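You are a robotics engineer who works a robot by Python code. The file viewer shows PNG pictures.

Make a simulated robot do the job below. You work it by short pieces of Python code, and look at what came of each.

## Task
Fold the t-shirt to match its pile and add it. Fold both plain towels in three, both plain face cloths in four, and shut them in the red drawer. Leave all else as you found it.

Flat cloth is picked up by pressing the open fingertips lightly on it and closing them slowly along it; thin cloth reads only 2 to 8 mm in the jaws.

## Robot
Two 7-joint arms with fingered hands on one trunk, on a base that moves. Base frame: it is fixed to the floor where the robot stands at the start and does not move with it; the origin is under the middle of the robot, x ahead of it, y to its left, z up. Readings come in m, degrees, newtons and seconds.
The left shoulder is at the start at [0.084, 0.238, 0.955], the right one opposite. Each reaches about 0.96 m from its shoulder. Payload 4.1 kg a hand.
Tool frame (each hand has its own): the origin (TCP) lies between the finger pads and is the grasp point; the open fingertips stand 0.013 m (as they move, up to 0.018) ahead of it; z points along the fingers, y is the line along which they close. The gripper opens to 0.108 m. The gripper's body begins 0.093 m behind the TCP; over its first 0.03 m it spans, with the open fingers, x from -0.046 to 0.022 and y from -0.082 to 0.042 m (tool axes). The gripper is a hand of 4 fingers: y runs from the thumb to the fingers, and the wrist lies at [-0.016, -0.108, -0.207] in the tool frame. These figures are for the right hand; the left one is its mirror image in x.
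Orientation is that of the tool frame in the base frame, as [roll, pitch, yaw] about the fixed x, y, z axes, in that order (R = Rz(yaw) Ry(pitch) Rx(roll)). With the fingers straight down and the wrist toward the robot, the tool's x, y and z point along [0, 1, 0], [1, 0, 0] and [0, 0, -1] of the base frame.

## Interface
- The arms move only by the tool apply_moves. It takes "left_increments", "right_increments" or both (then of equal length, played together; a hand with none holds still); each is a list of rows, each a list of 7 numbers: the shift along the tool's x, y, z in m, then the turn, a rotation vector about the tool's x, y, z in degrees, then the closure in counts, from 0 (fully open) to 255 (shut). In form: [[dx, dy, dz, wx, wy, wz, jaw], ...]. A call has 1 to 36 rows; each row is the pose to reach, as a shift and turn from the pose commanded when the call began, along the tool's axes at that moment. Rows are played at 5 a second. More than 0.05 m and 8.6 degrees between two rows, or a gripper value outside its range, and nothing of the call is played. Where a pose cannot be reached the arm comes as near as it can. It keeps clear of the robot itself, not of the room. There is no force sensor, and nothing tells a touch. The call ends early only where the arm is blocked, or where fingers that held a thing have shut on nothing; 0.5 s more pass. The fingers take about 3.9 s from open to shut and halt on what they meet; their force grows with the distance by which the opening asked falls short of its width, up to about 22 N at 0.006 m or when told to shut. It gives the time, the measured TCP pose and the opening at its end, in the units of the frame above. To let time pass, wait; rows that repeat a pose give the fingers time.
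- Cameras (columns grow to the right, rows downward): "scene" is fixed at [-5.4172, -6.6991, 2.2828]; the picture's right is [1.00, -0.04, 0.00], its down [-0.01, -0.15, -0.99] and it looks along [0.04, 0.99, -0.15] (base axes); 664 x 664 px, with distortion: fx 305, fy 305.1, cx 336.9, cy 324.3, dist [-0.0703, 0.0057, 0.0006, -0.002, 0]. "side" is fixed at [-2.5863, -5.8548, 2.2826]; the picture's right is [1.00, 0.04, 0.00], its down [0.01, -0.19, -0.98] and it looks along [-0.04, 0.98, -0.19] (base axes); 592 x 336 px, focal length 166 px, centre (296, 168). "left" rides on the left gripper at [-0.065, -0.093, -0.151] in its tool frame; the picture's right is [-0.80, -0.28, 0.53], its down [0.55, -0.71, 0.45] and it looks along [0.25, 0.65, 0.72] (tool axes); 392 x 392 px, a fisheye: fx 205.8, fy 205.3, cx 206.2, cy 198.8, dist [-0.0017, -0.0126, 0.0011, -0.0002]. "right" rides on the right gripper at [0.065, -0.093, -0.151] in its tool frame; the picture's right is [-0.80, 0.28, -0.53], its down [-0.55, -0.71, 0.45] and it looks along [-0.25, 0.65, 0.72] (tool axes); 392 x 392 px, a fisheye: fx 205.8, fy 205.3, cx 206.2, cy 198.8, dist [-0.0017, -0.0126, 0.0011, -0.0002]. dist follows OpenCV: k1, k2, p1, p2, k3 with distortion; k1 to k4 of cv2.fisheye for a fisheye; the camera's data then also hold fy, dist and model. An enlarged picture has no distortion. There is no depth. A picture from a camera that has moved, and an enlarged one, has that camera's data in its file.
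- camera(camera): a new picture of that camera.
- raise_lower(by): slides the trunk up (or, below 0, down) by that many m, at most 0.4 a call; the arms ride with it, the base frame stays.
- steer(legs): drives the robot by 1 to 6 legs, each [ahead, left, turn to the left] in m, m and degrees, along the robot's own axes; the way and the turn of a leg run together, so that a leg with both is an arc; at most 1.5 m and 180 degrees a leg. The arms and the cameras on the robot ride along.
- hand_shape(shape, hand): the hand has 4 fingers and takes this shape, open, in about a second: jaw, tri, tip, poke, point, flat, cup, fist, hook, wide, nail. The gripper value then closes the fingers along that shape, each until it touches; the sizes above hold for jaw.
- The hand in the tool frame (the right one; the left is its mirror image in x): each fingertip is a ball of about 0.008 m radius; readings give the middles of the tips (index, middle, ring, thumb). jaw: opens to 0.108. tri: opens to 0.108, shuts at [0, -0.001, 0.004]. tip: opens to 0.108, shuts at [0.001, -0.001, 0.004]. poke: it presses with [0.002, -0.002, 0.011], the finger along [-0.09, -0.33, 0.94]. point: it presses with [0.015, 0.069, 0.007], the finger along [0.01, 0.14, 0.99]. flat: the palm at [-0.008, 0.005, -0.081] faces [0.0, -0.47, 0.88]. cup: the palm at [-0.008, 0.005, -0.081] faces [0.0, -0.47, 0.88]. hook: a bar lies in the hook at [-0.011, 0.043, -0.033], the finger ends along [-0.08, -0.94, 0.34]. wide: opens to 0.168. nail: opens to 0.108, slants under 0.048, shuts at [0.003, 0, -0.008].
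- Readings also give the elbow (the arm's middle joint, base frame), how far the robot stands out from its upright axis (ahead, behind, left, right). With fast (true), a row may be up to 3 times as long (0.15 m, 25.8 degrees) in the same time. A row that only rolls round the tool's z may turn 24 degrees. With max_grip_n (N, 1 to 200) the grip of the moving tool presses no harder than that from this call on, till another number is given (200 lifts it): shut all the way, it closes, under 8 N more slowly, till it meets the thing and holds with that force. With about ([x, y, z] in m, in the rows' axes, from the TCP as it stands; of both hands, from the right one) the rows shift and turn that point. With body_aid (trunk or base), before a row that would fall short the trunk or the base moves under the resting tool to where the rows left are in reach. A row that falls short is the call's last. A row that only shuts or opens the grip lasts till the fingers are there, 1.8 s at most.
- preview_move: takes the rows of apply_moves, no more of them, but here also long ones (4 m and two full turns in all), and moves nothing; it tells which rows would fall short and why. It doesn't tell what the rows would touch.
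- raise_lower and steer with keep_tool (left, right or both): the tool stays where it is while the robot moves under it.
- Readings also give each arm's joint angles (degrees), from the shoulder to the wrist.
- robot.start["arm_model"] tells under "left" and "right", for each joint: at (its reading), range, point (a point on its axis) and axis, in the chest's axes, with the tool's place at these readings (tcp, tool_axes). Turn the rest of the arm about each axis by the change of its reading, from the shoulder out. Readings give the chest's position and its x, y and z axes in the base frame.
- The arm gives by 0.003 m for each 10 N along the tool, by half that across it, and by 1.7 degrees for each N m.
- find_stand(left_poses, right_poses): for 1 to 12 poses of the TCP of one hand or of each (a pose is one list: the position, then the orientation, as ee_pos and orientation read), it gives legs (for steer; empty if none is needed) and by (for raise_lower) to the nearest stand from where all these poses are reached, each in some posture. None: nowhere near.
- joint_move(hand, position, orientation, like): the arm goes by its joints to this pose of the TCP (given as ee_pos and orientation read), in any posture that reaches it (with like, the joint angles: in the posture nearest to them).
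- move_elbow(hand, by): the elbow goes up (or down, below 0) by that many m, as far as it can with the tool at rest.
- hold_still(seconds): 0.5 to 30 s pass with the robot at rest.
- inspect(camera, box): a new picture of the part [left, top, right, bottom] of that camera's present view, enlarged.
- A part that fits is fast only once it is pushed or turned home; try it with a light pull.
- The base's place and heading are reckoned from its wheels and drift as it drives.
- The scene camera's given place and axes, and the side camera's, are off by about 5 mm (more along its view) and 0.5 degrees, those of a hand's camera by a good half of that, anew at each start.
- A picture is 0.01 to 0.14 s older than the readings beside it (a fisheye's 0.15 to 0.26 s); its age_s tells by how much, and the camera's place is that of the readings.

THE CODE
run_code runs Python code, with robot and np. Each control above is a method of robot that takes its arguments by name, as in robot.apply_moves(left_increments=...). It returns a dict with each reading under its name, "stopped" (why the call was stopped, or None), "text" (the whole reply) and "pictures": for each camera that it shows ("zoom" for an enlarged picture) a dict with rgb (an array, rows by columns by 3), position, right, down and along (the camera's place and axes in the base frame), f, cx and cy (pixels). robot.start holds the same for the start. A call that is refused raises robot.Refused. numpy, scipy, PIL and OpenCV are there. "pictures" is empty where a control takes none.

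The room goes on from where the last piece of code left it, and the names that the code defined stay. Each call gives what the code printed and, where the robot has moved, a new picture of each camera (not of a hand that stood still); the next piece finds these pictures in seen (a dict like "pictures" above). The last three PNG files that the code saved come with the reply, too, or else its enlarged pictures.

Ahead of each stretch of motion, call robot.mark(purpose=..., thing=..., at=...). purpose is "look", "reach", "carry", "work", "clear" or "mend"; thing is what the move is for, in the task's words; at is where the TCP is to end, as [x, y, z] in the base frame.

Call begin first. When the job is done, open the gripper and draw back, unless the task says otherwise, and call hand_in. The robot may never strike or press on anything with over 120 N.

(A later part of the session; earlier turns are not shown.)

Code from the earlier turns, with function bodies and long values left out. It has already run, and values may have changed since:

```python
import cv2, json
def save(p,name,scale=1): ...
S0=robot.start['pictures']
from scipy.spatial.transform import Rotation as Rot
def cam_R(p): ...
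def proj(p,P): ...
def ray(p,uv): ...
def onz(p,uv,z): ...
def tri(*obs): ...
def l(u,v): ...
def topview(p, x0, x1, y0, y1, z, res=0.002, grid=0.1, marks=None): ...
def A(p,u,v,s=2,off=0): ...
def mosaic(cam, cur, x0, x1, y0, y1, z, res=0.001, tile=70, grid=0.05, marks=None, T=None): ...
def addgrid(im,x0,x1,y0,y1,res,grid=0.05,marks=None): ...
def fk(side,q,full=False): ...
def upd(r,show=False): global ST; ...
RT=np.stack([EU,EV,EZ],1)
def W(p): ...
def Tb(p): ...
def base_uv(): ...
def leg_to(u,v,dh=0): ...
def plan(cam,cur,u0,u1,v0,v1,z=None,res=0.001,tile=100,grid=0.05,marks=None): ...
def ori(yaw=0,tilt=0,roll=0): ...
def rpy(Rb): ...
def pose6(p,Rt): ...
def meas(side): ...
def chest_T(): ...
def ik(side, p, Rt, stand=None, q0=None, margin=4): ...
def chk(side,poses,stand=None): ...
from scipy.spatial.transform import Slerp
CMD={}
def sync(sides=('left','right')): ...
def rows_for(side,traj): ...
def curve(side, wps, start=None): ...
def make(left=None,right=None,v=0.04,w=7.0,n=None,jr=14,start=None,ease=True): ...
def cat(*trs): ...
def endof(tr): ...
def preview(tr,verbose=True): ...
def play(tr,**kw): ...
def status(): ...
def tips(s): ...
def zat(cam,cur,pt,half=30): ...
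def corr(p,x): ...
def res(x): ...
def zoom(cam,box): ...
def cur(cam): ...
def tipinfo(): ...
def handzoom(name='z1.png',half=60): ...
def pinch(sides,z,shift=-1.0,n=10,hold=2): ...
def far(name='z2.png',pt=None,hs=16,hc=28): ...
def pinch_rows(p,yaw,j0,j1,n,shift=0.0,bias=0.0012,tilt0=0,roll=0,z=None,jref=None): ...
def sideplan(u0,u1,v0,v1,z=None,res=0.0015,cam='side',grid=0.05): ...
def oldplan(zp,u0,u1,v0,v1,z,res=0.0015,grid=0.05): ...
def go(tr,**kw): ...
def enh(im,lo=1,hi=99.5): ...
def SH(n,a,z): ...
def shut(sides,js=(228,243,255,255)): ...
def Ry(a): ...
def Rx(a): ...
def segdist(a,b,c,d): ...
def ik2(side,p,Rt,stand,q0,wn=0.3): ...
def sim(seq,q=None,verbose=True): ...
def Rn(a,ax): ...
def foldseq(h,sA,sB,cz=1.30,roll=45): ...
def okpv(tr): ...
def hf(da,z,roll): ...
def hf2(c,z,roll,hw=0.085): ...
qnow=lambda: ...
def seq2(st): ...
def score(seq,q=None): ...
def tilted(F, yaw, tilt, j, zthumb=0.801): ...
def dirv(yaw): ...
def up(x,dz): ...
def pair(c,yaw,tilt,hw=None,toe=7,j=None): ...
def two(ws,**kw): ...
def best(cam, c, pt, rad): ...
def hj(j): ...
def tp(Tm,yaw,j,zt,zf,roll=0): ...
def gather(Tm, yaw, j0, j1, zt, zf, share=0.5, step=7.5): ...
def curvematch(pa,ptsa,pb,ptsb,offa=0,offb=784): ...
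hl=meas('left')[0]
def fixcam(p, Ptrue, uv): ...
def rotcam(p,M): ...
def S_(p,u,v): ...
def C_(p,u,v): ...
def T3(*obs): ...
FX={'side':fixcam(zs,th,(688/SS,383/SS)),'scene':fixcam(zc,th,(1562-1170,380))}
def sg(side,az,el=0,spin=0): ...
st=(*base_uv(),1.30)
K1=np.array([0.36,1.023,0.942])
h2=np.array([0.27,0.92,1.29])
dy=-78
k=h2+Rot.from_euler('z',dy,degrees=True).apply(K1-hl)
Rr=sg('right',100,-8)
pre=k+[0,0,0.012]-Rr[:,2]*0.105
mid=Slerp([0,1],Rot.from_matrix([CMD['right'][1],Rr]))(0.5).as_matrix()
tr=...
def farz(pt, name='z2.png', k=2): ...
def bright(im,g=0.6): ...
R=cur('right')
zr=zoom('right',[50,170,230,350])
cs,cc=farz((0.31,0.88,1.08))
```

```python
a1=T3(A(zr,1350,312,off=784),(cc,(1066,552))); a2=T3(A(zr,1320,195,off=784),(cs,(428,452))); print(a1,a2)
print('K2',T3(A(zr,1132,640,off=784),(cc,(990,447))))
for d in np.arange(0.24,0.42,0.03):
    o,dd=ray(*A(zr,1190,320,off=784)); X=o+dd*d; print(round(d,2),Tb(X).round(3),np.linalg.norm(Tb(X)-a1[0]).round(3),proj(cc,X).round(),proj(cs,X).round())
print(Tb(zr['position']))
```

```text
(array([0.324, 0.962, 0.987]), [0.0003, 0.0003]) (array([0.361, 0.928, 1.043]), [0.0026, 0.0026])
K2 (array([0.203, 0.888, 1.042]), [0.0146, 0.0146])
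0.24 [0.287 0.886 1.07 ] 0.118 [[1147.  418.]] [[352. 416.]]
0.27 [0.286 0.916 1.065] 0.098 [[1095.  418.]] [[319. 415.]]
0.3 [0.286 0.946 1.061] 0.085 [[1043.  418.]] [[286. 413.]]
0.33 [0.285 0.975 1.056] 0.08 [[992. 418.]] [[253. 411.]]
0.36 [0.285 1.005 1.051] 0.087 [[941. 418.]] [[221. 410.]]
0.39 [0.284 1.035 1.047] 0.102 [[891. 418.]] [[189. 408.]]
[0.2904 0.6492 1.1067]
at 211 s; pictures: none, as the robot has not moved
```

```python
Rr=sg('right',120,3); g=np.array([0.324,0.958,1.013])
robot.mark(purpose='reach',thing='green towel',at=[float(x) for x in W(g)])
r=go(make(right=[(g-Rr[:,2]*0.075+[0,0,-0.006],sg('right',114,0),80),(g,Rr,80)],v=0.028,w=6))
R=cur('right'); zr=zat('right',R,g,half=70); save(np.hstack([bright(R['rgb']),bright(zr['rgb'])]),'z1.png',2)
cs,cc=farz((0.32,0.95,1.05))
for c in (cs,cc): print(proj(c,W(tips('right'))).round())
```

```text
left t=214 [0.2801 0.9207 1.2899] err [ 0.0001  0.0007 -0.0001] 0.2deg gap 0.0062 q [ 120.   67. -122.  101.   -2.   39.  100.] elb [0.02 1.3  1.53]
right t=214 [0.3248 0.9578 1.0127] err [ 0.0008 -0.0002 -0.0003] 0.2deg gap 0.0736 q [ 38.  15. -29.  75. 116. -48.  13.] elb [0.04 0.55 1.02]
[[430. 437.]
 [424. 469.]
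 [427. 501.]
 [344. 477.]]
[[1208.  441.]
 [1203.  477.]
 [1205.  512.]
 [1149.  485.]]
at 214 s; pictures: scene, right, side, z1.png, z2.png
```

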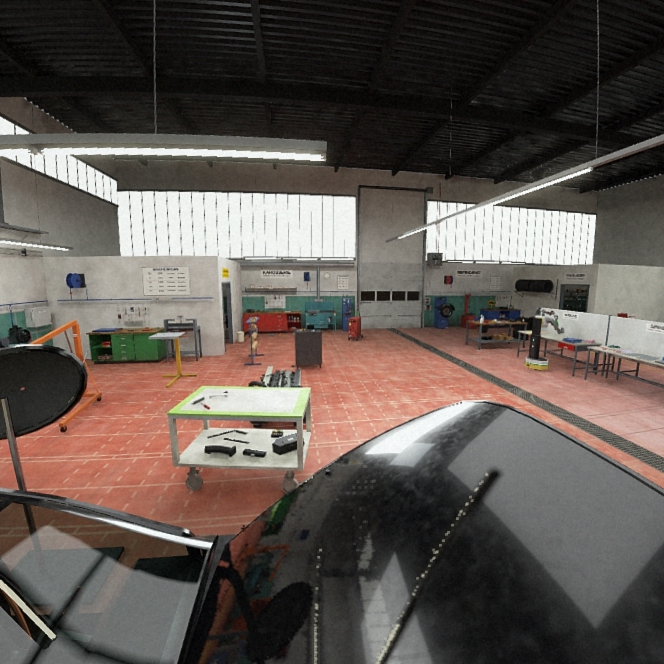

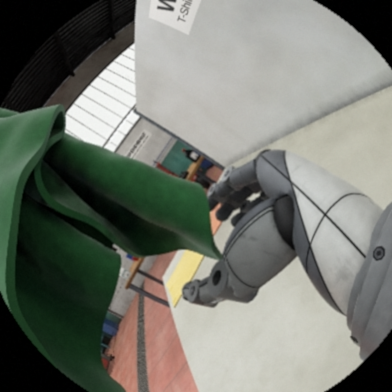

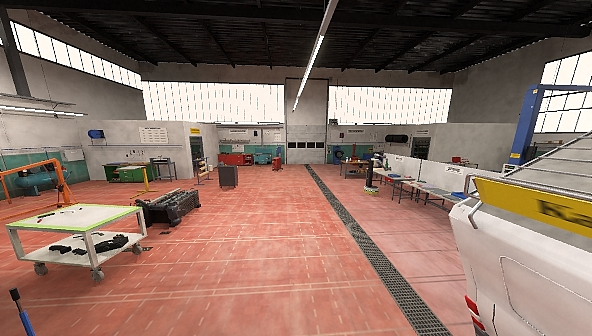

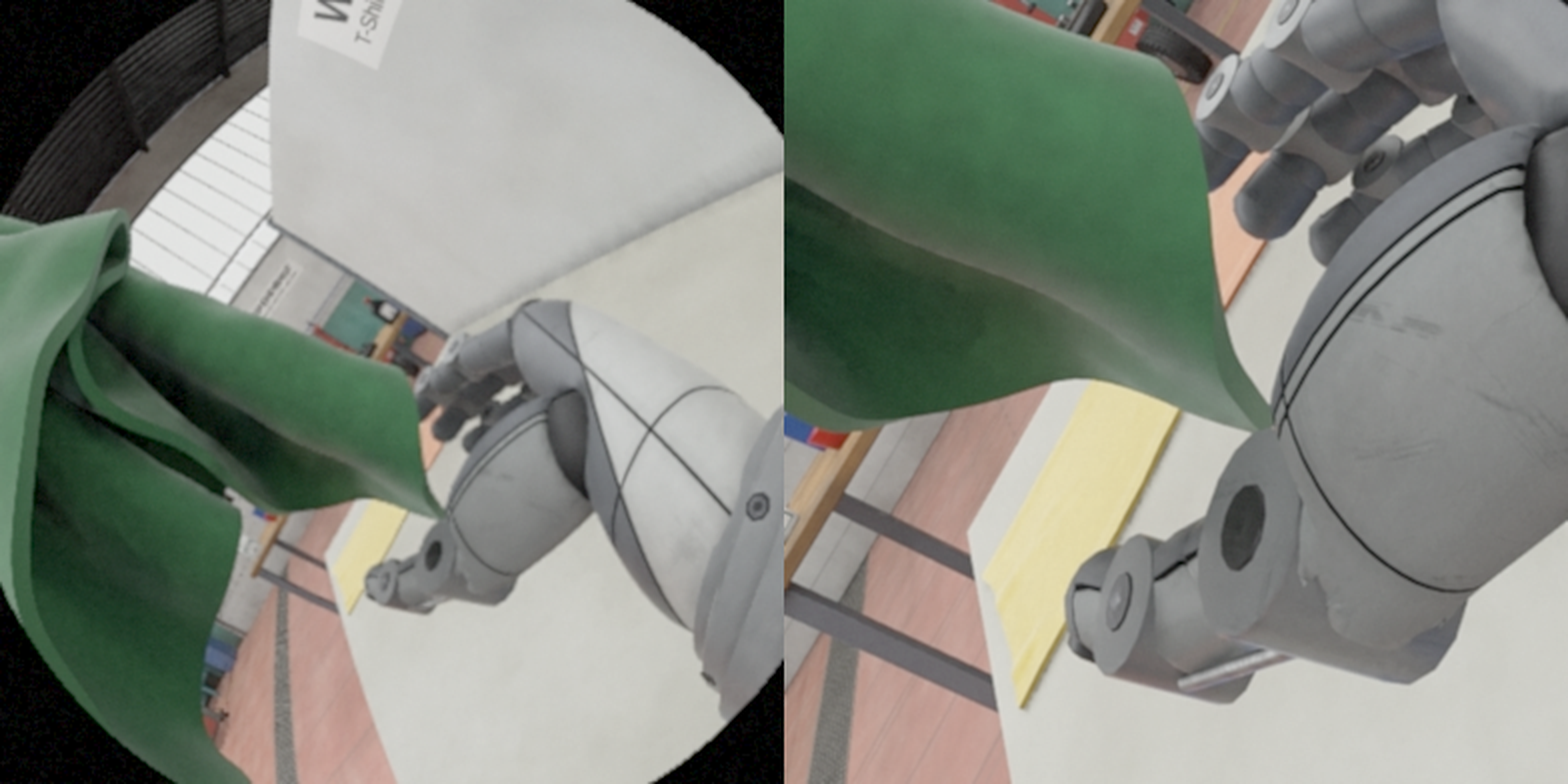

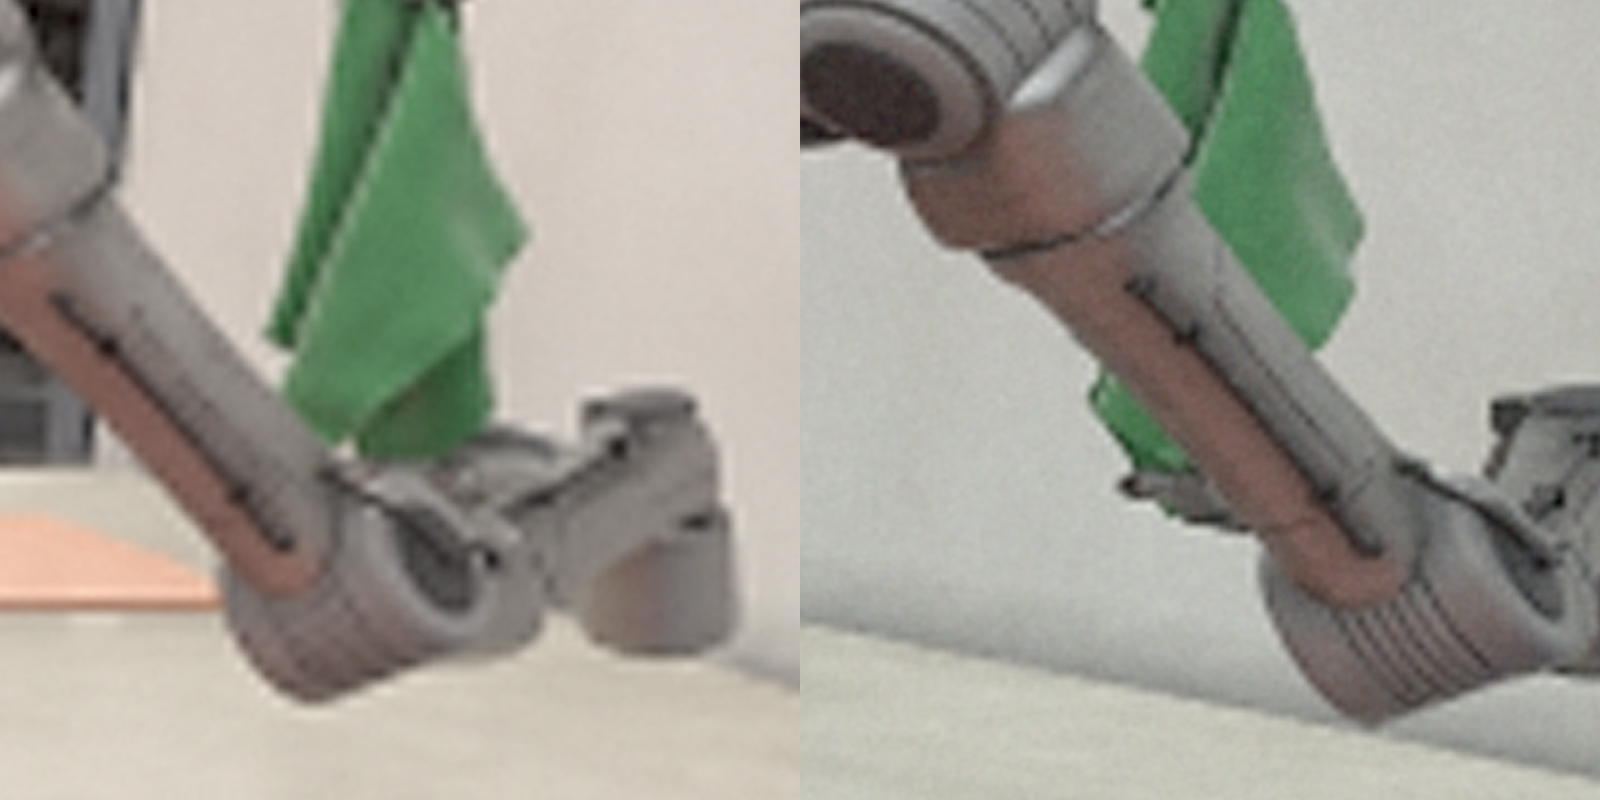

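```python
p,Rt=meas('right')
def ontool(obs,axis,val):
    o,d=ray(*obs); o=Rt.T@(Tb(o)-p); d=Rt.T@RT.T@d; return (o+d*(val-o[axis])/d[axis]).round(3)
for nm,P,px in [('tip',a1[0],(1275,428)),('kinkR',a2[0],(1165,60))]:
    print(nm,'tool',(Rt.T@(P-p)).round(3),'pred px',proj(zr,W(P))*2+[784,0],'seen',px, ontool(A(zr,*px,off=784),0,(Rt.T@(P-p))[0]))
print('TCP px',proj(zr,W(p))*2+[784,0])
```

```text
tip tool [-0.026  0.002  0.003] pred px [[1281.8714  411.7256]] seen (1275, 428) [-0.026 -0.002  0.004]
kinkR tool [ 0.033  0.016 -0.042] pred px [[1188.2594   89.8666]] seen (1165, 60) [ 0.033  0.04  -0.02 ]
TCP px [[1183.0731  350.3828]]
at 214 s; pictures: none, as the robot has not moved
```

```python
def sl(Ra,Rb,f): return Slerp([0,1],Rot.from_matrix([Ra,Rb]))(f).as_matrix()
Re=ori(10,35); R0_=CMD['right'][1]
Rw=[((0.335,0.86,1.09),sl(R0_,Re,0.3),255),((0.335,0.80,1.21),sl(R0_,Re,0.65),255),((0.33,0.79,1.31),sl(R0_,Re,0.9),255),((0.33,0.79,1.39),Re,255)]
Lw=[((0.28,0.96,1.28),ori(-78,17),255),((0.28,1.00,1.25),ori(-68,20),255),((0.28,1.02,1.22),ori(-58,22),215),((0.28,1.05,1.22),ori(-50,24),110)]
sim([(st,l[:2],r_[:2]) for l,r_ in zip(Lw,Rw)],q=qnow())
robot.mark(purpose='reach',thing='green towel',at=[float(x) for x in W(g)])
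r=play({'right':[(CMD['right'][0],CMD['right'][1],j) for j in (140,200,255,255)]})
R=cur('right'); zr=zat('right',R,g,half=70); save(np.hstack([bright(R['rgb']),bright(zr['rgb'])]),'z1.png',2); tipinfo()
tr=make(left=Lw,right=Rw,v=0.035,w=6.5); print(okpv(tr),len(tr['left']))
```

```text
L e0.000 [ 118   73 -122  104   -3   37   99] elb[0.   1.33 1.51] R e0.000 [ 33  25 -24 108  70 -51  46] elb[0.01 0.47 1.02] d=0.30
 L e0.000 [ 113   81 -122  111   -4   26   99] elb[-0.03  1.37  1.49] R e0.000 [ 43  32 -26 127  37 -75  62] elb[0.06 0.45 1.09] d=0.27
 L e0.000 [ 109   85 -122  118   -3   14   98] elb[-0.05  1.39  1.47] R e0.000 [ 61  35 -35 131  24 -96  64] elb[0.13 0.47 1.19] d=0.28
 L e0.000 [ 108   90 -123  122   -1    7   97] elb[-0.08  1.41  1.46] R e0.000 [  72   33  -35  127   24 -106   59] elb[0.16 0.5  1.26] d=0.33
left t=218 [0.2801 0.9208 1.2899] err [ 0.0001  0.0008 -0.0001] 0.2deg gap 0.0062 q [ 120.   67. -122.  101.   -2.   39.  100.] elb [0.02 1.3  1.53]
right t=218 [0.3249 0.9579 1.0127] err [ 0.0009 -0.0001 -0.0003] 0.2deg gap 0.0 q [ 38.  15. -29.  75. 116. -48.  13.] elb [0.04 0.55 1.02]
left tips z [1.2803 1.2811 1.282  1.2795] tool [ 0.0118  0.0049  0.0142  0.0047  0.0066  0.0017 -0.0045  0.0013]
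right tips z [1.015  0.9942 0.9781 1.0059] tool [ 0.005   0.0055  0.0033  0.004  -0.0002 -0.0002 -0.0107  0.0039]
(True, 'every row is in reach\nleft ') 27
at 219 s; pictures: scene, right, side, z1.png
```

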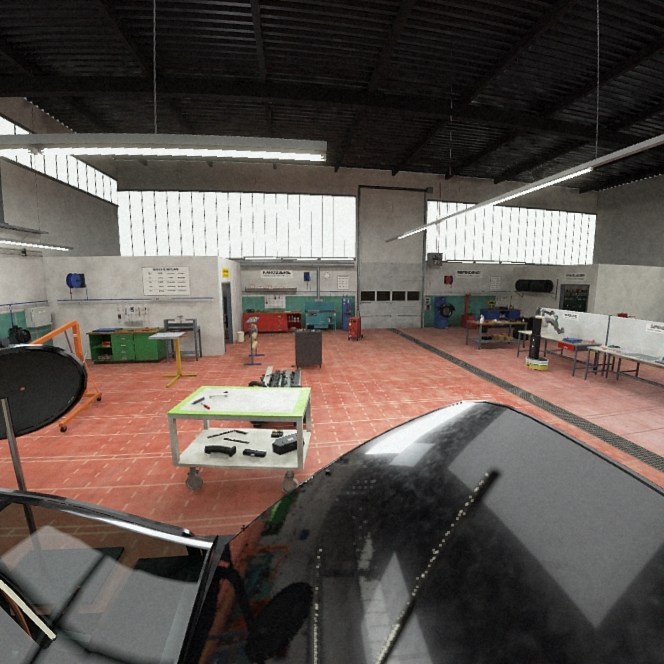

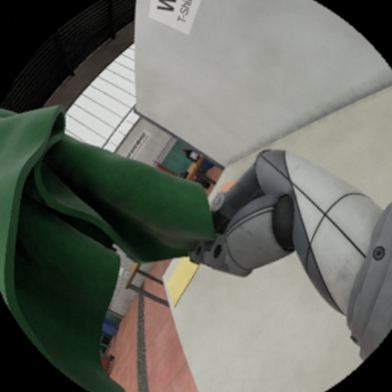

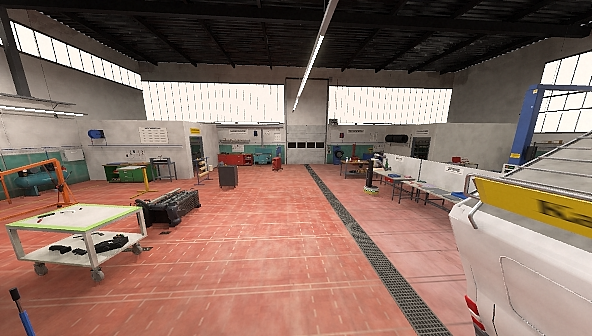

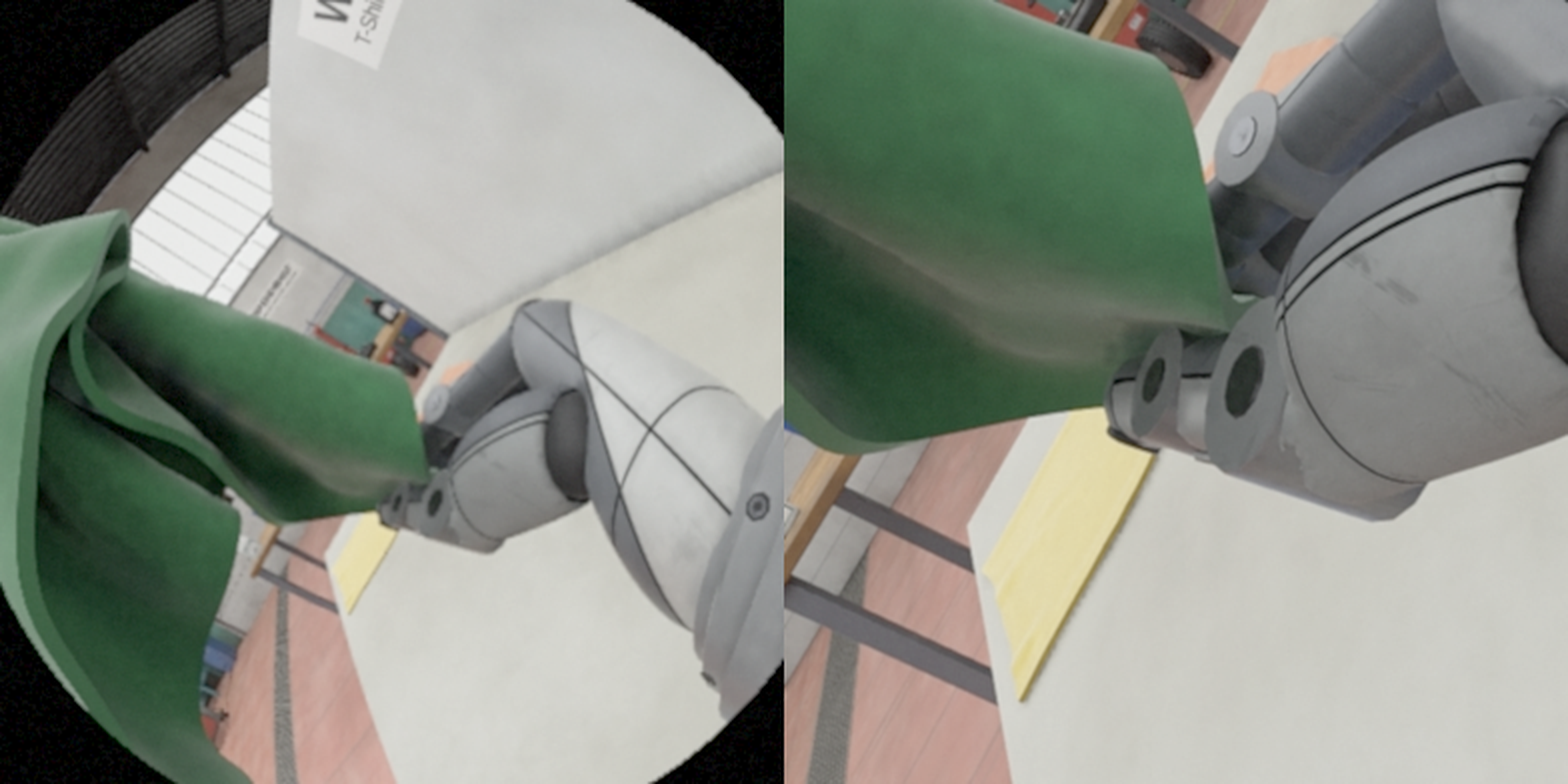

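```python
Re=ori(15,48)
Rw=[((0.335,0.86,1.09),sl(R0_,Re,0.3),255),((0.34,0.80,1.21),sl(R0_,Re,0.65),255),((0.345,0.80,1.30),sl(R0_,Re,0.9),255),((0.35,0.80,1.39),Re,255)]
Lw=[((0.28,0.96,1.28),ori(-78,17),255),((0.28,1.00,1.25),ori(-68,20),255),((0.28,1.02,1.22),ori(-58,22),240),((0.28,1.05,1.22),ori(-50,24),130)]
robot.mark(purpose='work',thing='green towel',at=[float(x) for x in W(Rw[-1][0])])
r=go(make(left=Lw,right=Rw,v=0.035,w=6.5))
```

```text
left t=226 [0.2799 1.0505 1.2203] err [-0.0001  0.0005  0.0003] 0.1deg gap 0.0507 q [ 109.   90. -123.  122.   -4.    7.  100.] elb [-0.08  1.41  1.46]
right t=226 [0.3512 0.8004 1.3898] err [ 0.0012  0.0004 -0.0002] 0.1deg gap 0.0 q [ 69.  40. -43. 128.  12. -86.  65.] elb [0.13 0.45 1.25]
at 226 s; pictures: scene, right, left, side
```

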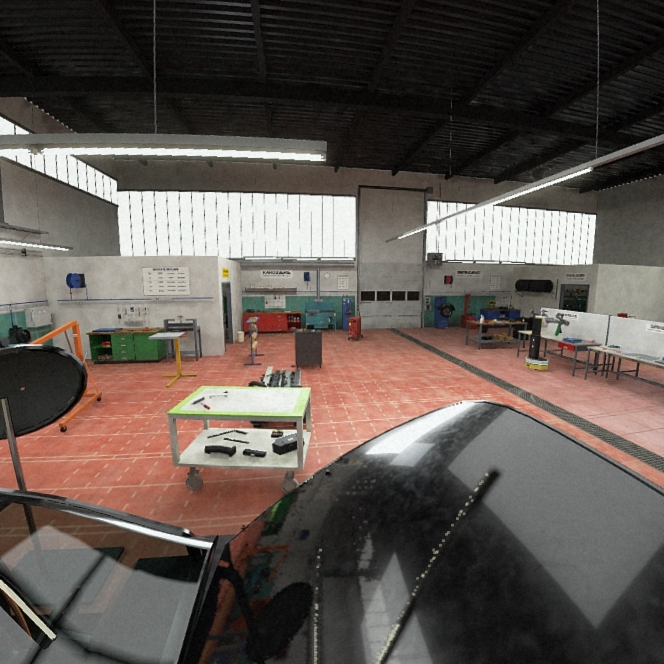

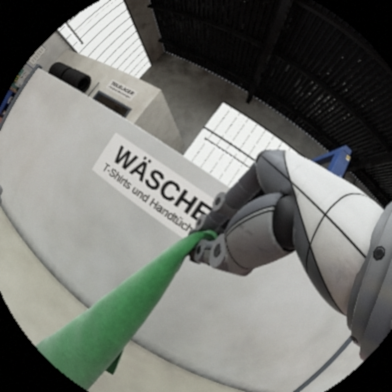

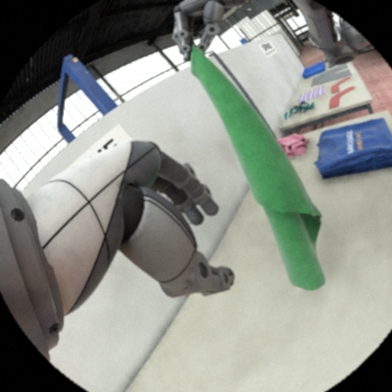

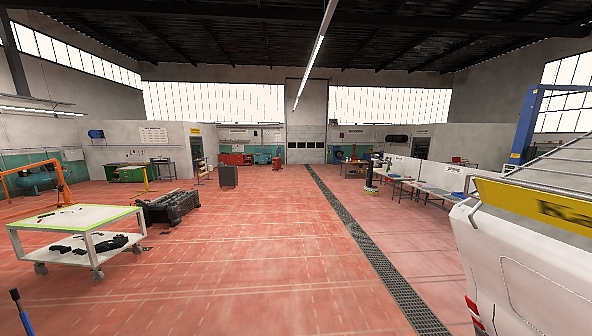

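```python
L=cur('left'); R=cur('right'); save(np.hstack([bright(L['rgb'],.8),bright(R['rgb'],.8)]),'z1.png',2)
def farz(pt,name='z2.png',hw=0.26):
    out=[];cams=[]
    for cam in ('side','scene'):
        c0=rotcam(S0[cam],FX[cam]); u,v=proj(c0,W(pt))[0]
        z=rotcam(zoom(cam,[u-10,v-(6 if cam=='side' else 10),u+10,v+(6 if cam=='side' else 10)]),FX[cam])
        d=np.linalg.norm(W(pt)-z['position']); s=400/(hw/d*z['f']); uu,vv=proj(z,W(pt))[0]
        M=np.array([[s,0,400-s*uu],[0,s,400-s*vv]])
        out.append(cv2.warpAffine(z['rgb'],M,(800,800),flags=cv2.INTER_CUBIC))
        q=dict(z); q['f']=z['f']*s; q['fy']=z.get('fy',z['f'])*s; q['cx']=z['cx']*s+M[0,2]+(800 if cam=='scene' else 0); q['cy']=z['cy']*s+M[1,2]; q.pop('model',None); cams.append(q)
    save(bright(np.hstack(out),0.7),name); return cams
cs,cc=farz((0.35,0.82,1.12),hw=0.38)
```

```text
at 229 s; pictures: z1.png, z2.png
```

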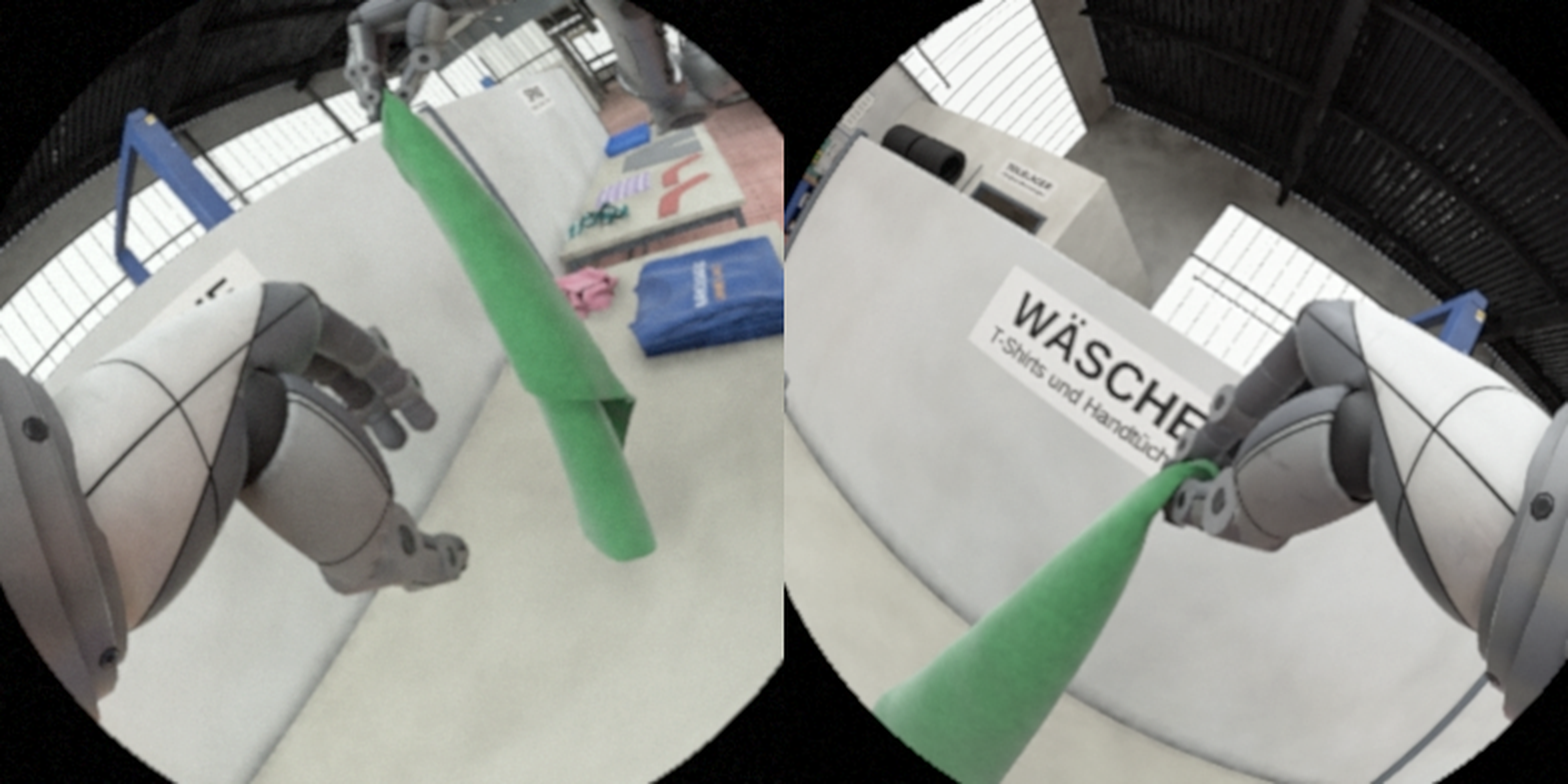

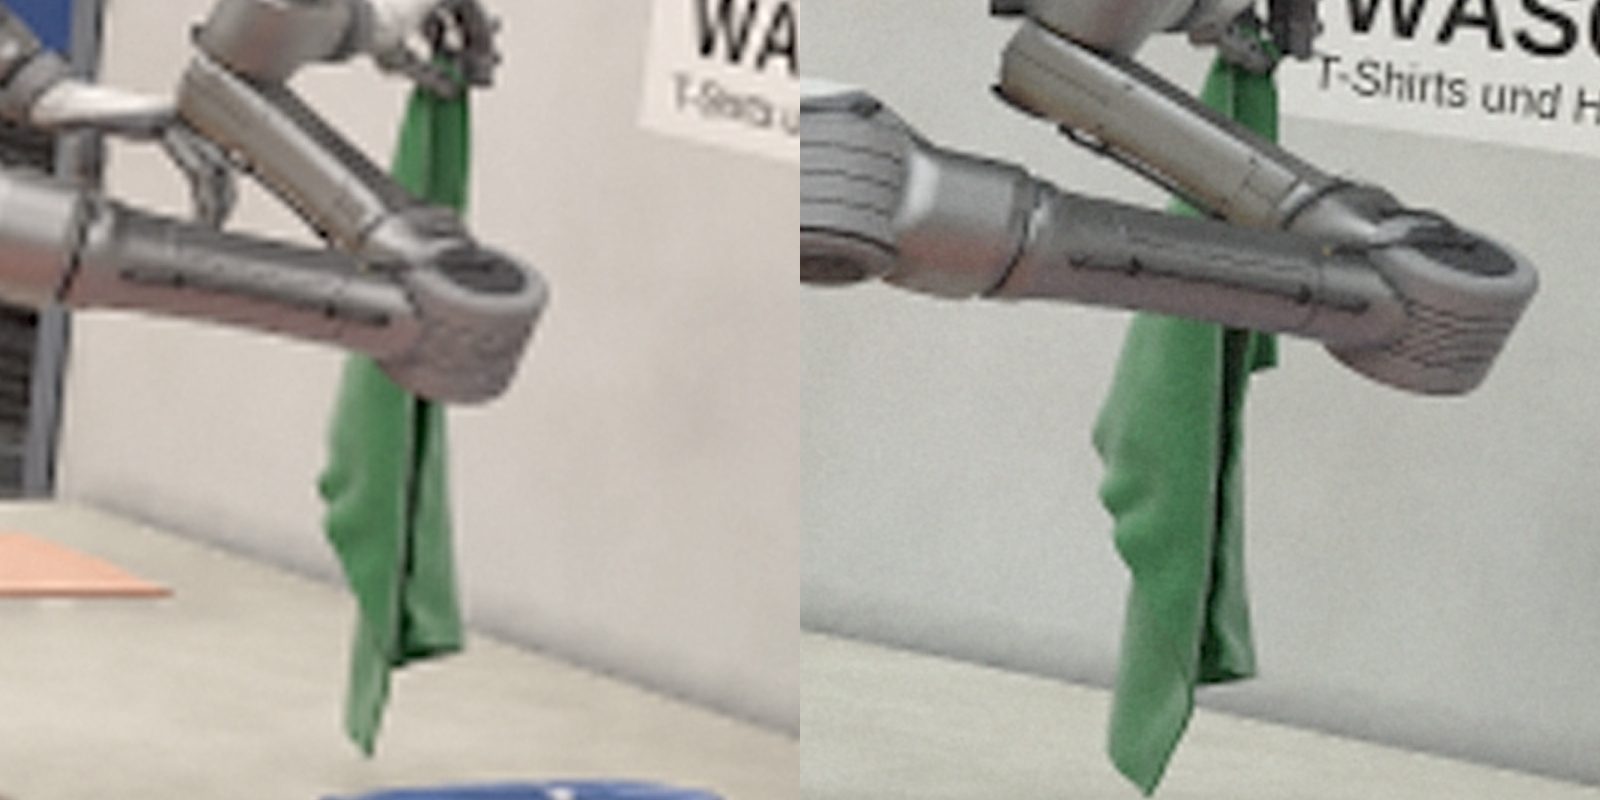

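```python
L=cur('left'); R=cur('right')
zl=zoom('left',[190,80,350,240]); zr=zoom('right',[30,290,132,392]); save(np.hstack([bright(zl['rgb'],.8),bright(zr['rgb'],.7)]),'z1.png',2)
cs,cc=farz((0.35,0.82,1.15),hw=0.16)
```

```text
at 233 s; pictures: z1.png, z2.png
```

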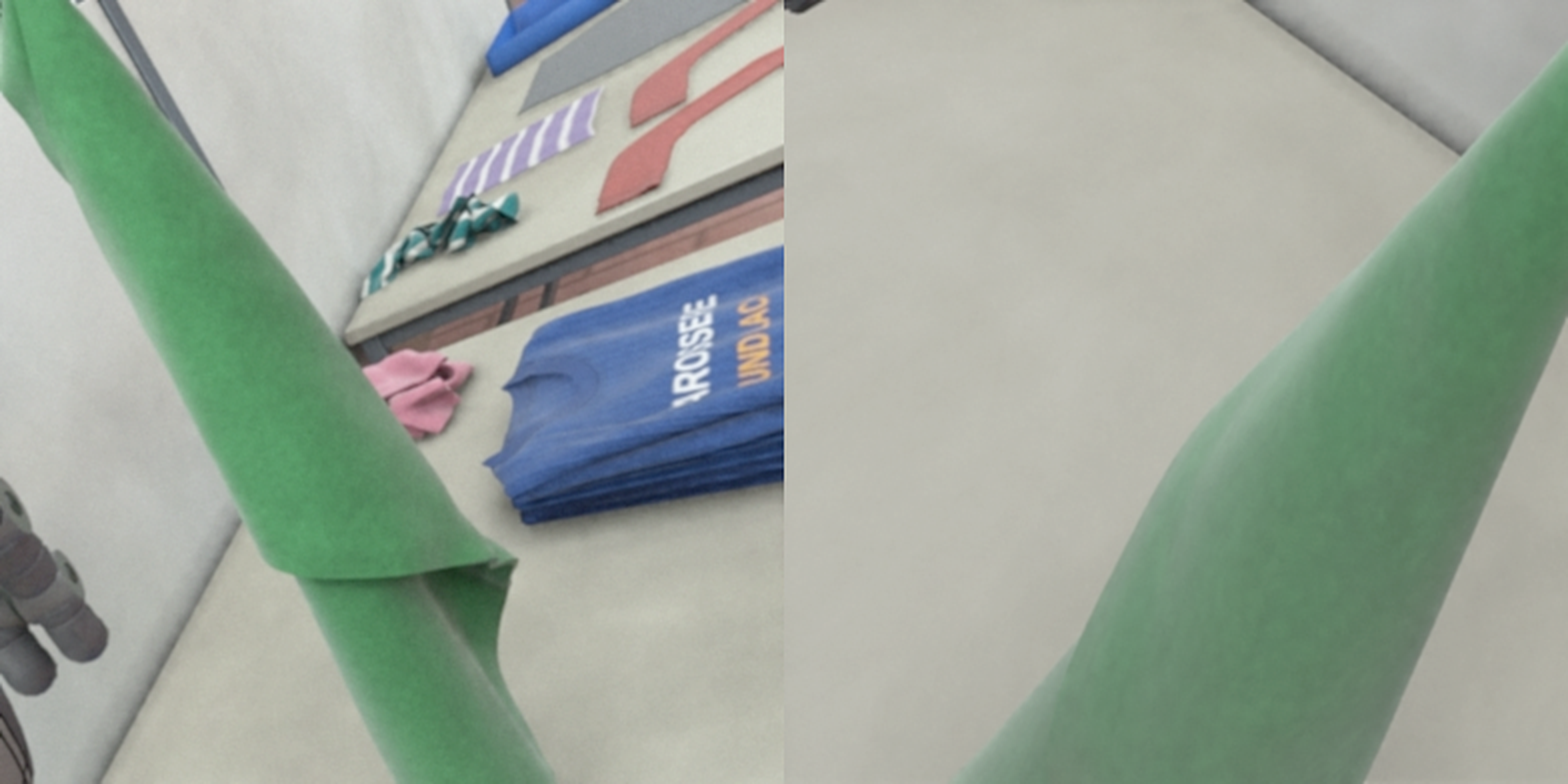

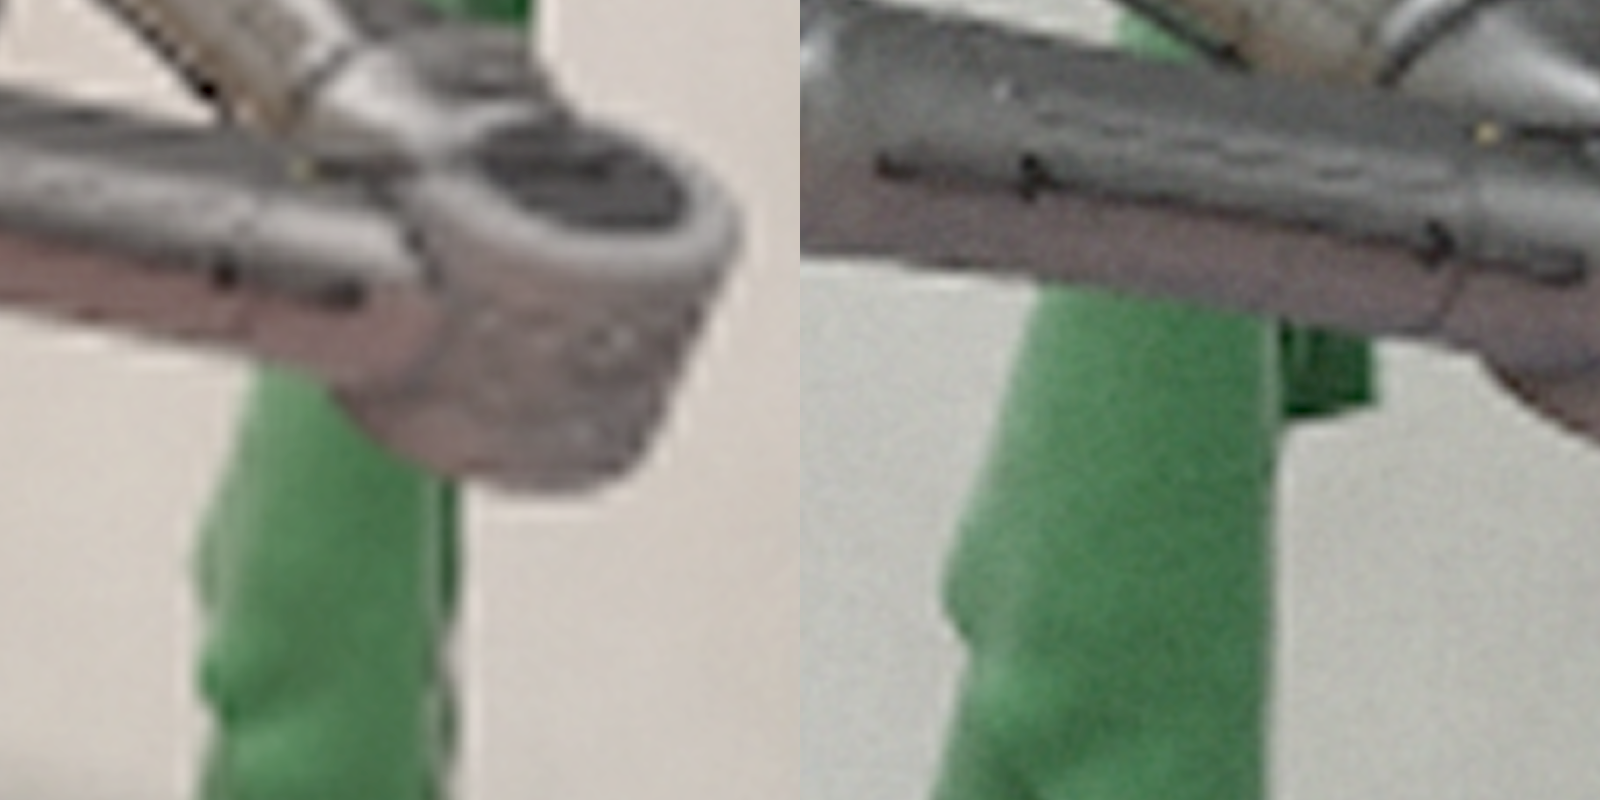

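```python
hR=np.array([0.30,0.82,1.35])
for yaw,tilt in [(125,48),(125,30),(140,30),(125,15)]:
    RL=sg('left',-120,0); pL=np.array([0.38,0.98,1.09])
    seq=[(st,(CMD['left'][0]*(1-f)+pL*f+np.array([0,0.04,0])*np.sin(np.pi*f),sl(CMD['left'][1],RL,f)),(CMD['right'][0]*(1-f)+hR*f,ori(15+(yaw-15)*f,48+(tilt-48)*f))) for f in (0.25,0.5,0.75,1)]
    print(yaw,tilt); sim(seq,q=qnow())
print(np.degrees(Rot.from_matrix(CMD['left'][1].T@RL).magnitude()))
```

```text
125 48
 L e0.000 [  96   84 -116  108   12   25  100] elb[-0.04  1.4   1.43] R e0.000 [ 60  48 -33 128  37 -54  47] elb[0.1  0.39 1.23] d=0.37
 L e0.000 [  87   75 -115   94   22   43  107] elb[0.02 1.38 1.39] R e0.000 [ 57  46 -20 117  88 -46   1] elb[0.09 0.39 1.21] d=0.41
 L e0.000 [  78   63 -113   80   30   57  119] elb[0.07 1.34 1.33] R e0.000 [ 61  35 -10  94 120 -72 -31] elb[0.13 0.46 1.2 ] d=0.42
 L e0.000 [  70   49 -110   65   38   67  132] elb[0.1  1.28 1.25] R e0.000 [  72   27  -11   67  136 -100  -48] elb[0.16 0.53 1.25] d=0.41
125 30
 L e0.000 [  96   84 -116  108   12   25  100] elb[-0.04  1.4   1.43] R e0.000 [ 63  49 -32 127  43 -58  45] elb[0.1  0.39 1.24] d=0.37
 L e0.000 [  87   75 -115   94   22   43  107] elb[0.02 1.38 1.39] R e0.000 [ 63  48 -23 114  90 -54   3] elb[0.1  0.39 1.25] d=0.41
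 L e0.000 [  78   63 -113   80   30   57  119] elb[0.07 1.34 1.33] R e0.000 [ 69  38 -15  93 116 -79 -27] elb[0.14 0.46 1.25] d=0.42
 L e0.000 [  70   49 -110   65   38   67  132] elb[0.1  1.28 1.25] R e0.000 [  80   31  -21   69  131 -102  -49] elb[0.17 0.52 1.31] d=0.42
140 30
 L e0.000 [  96   84 -116  108   12   25  100] elb[-0.04  1.4   1.43] R e0.000 [ 62  50 -31 126  48 -54  41] elb[0.1  0.38 1.24] d=0.38
 L e0.000 [  87   75 -115   94   22   43  107] elb[0.02 1.38 1.39] R e0.000 [ 65  49 -24 108 103 -55  -9] elb[0.11 0.39 1.26] d=0.41
 L e0.000 [  78   63 -113   80   30   57  119] elb[0.07 1.34 1.33] R e0.000 [ 74  37 -20  81 127 -86 -39] elb[0.15 0.47 1.28] d=0.41
 L e0.000 [  70   49 -110   65   38   67  132] elb[0.1  1.28 1.25] R e0.000 [  98   33  -58   47  160 -111  -75] elb[0.16 0.56 1.42] d=0.41
125 15
 L e0.000 [  96   84 -116  108   12   25  100] elb[-0.04  1.4   1.43] R e0.000 [ 65  48 -32 126  47 -62  43] elb[0.11 0.4  1.25] d=0.37
 L e0.000 [  87   75 -115   94   22   43  107] elb[0.02 1.38 1.39] R e0.000 [ 68  48 -25 112  91 -61   4] elb[0.11 0.4  1.27] d=0.40
 L e0.000 [  78   63 -113   80   30   57  119] elb[0.07 1.34 1.33] R e0.000 [ 76  41 -25  91 117 -81 -26] elb[0.14 0.45 1.31] d=0.41
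 L e0.000 [  70   49 -110   65   38   67  132] elb[0.1  1.28 1.25] R e0.000 [  88   35  -34   71  130 -102  -51] elb[0.16 0.52 1.36] d=0.42
90.0697848368629
at 233 s; pictures: none, as the robot has not moved
```

```python
hR=np.array([0.25,0.85,1.35]); RL=sg('left',-118,0); pL=np.array([0.33,1.02,1.10])
fs=(0.25,0.5,0.75,1)
Lw=[(CMD['left'][0]*(1-f)+pL*f+np.array([0,0.03,0])*np.sin(np.pi*f),sl(CMD['left'][1],RL,f),130-30*f) for f in fs]
Rw=[(CMD['right'][0]*(1-f)+hR*f+[0,0,0.02*np.sin(np.pi*f)],ori(15+(126-15)*f,48-3*f),255) for f in fs]
sim([(st,l[:2],r_[:2]) for l,r_ in zip(Lw,Rw)],q=qnow())
robot.mark(purpose='reach',thing='green towel',at=[float(x) for x in W([0.25,0.90,1.10])])
r=go(make(left=Lw,right=Rw,w=6))
```

```text
L e0.000 [  96   86 -116  111   12   24   99] elb[-0.05  1.41  1.43] R e0.000 [ 62  48 -32 129  38 -58  48] elb[0.1  0.39 1.24] d=0.38
 L e0.000 [  87   79 -115   99   22   40  106] elb[-0.01  1.39  1.39] R e0.000 [ 60  45 -19 120  84 -50   8] elb[0.1  0.4  1.22] d=0.41
 L e0.000 [  78   70 -112   89   30   53  116] elb[0.03 1.37 1.34] R e0.000 [ 62  34 -10 102 116 -71 -24] elb[0.13 0.46 1.2 ] d=0.42
 L e0.000 [  69   61 -109   81   38   63  127] elb[0.06 1.34 1.28] R e0.000 [ 69  25 -10  82 133 -94 -40] elb[0.16 0.53 1.22] d=0.41
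left t=238 [0.3296 1.0192 1.0999] err [-0.0004 -0.0008 -0.0001] 0.1deg gap 0.0645 q [  73.   61. -114.   82.   42.   64.  124.] elb [0.06 1.34 1.29]
right t=238 [0.2505 0.8501 1.3499] err [ 0.0005  0.0001 -0.0001] 0.3deg gap 0.0 q [ 72.  32. -21.  81. 142. -88. -46.] elb [0.15 0.5  1.26]
at 238 s; pictures: scene, right, left, side
```

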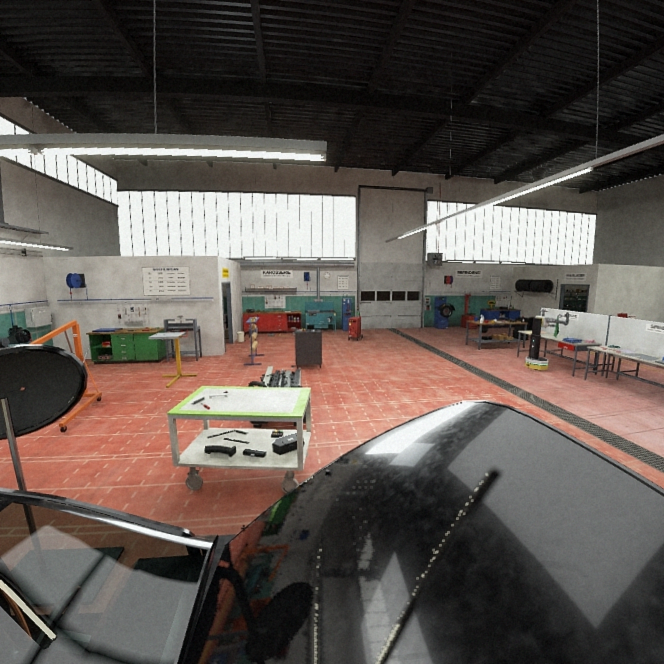

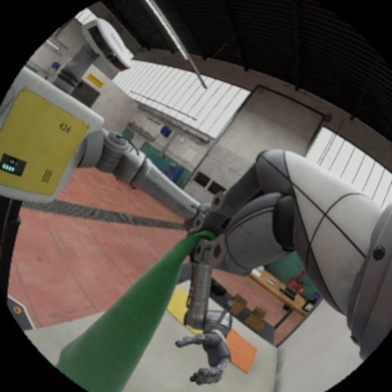

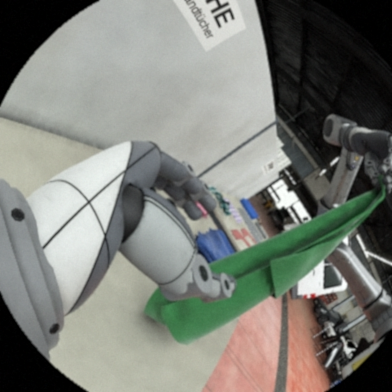

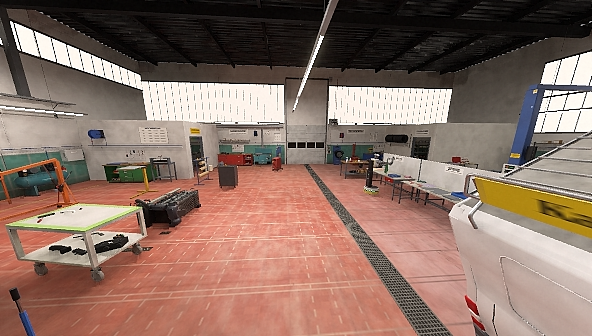

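```python
L=cur('left'); R=cur('right'); zl=zat('left',L,(0.25,0.88,1.11),half=70); save(np.hstack([bright(L['rgb'],.7),bright(zl['rgb'],.7)]),'z1.png',2)
cs,cc=farz((0.25,0.88,1.10),hw=0.33)
```

```text
at 240 s; pictures: z1.png, z2.png
```

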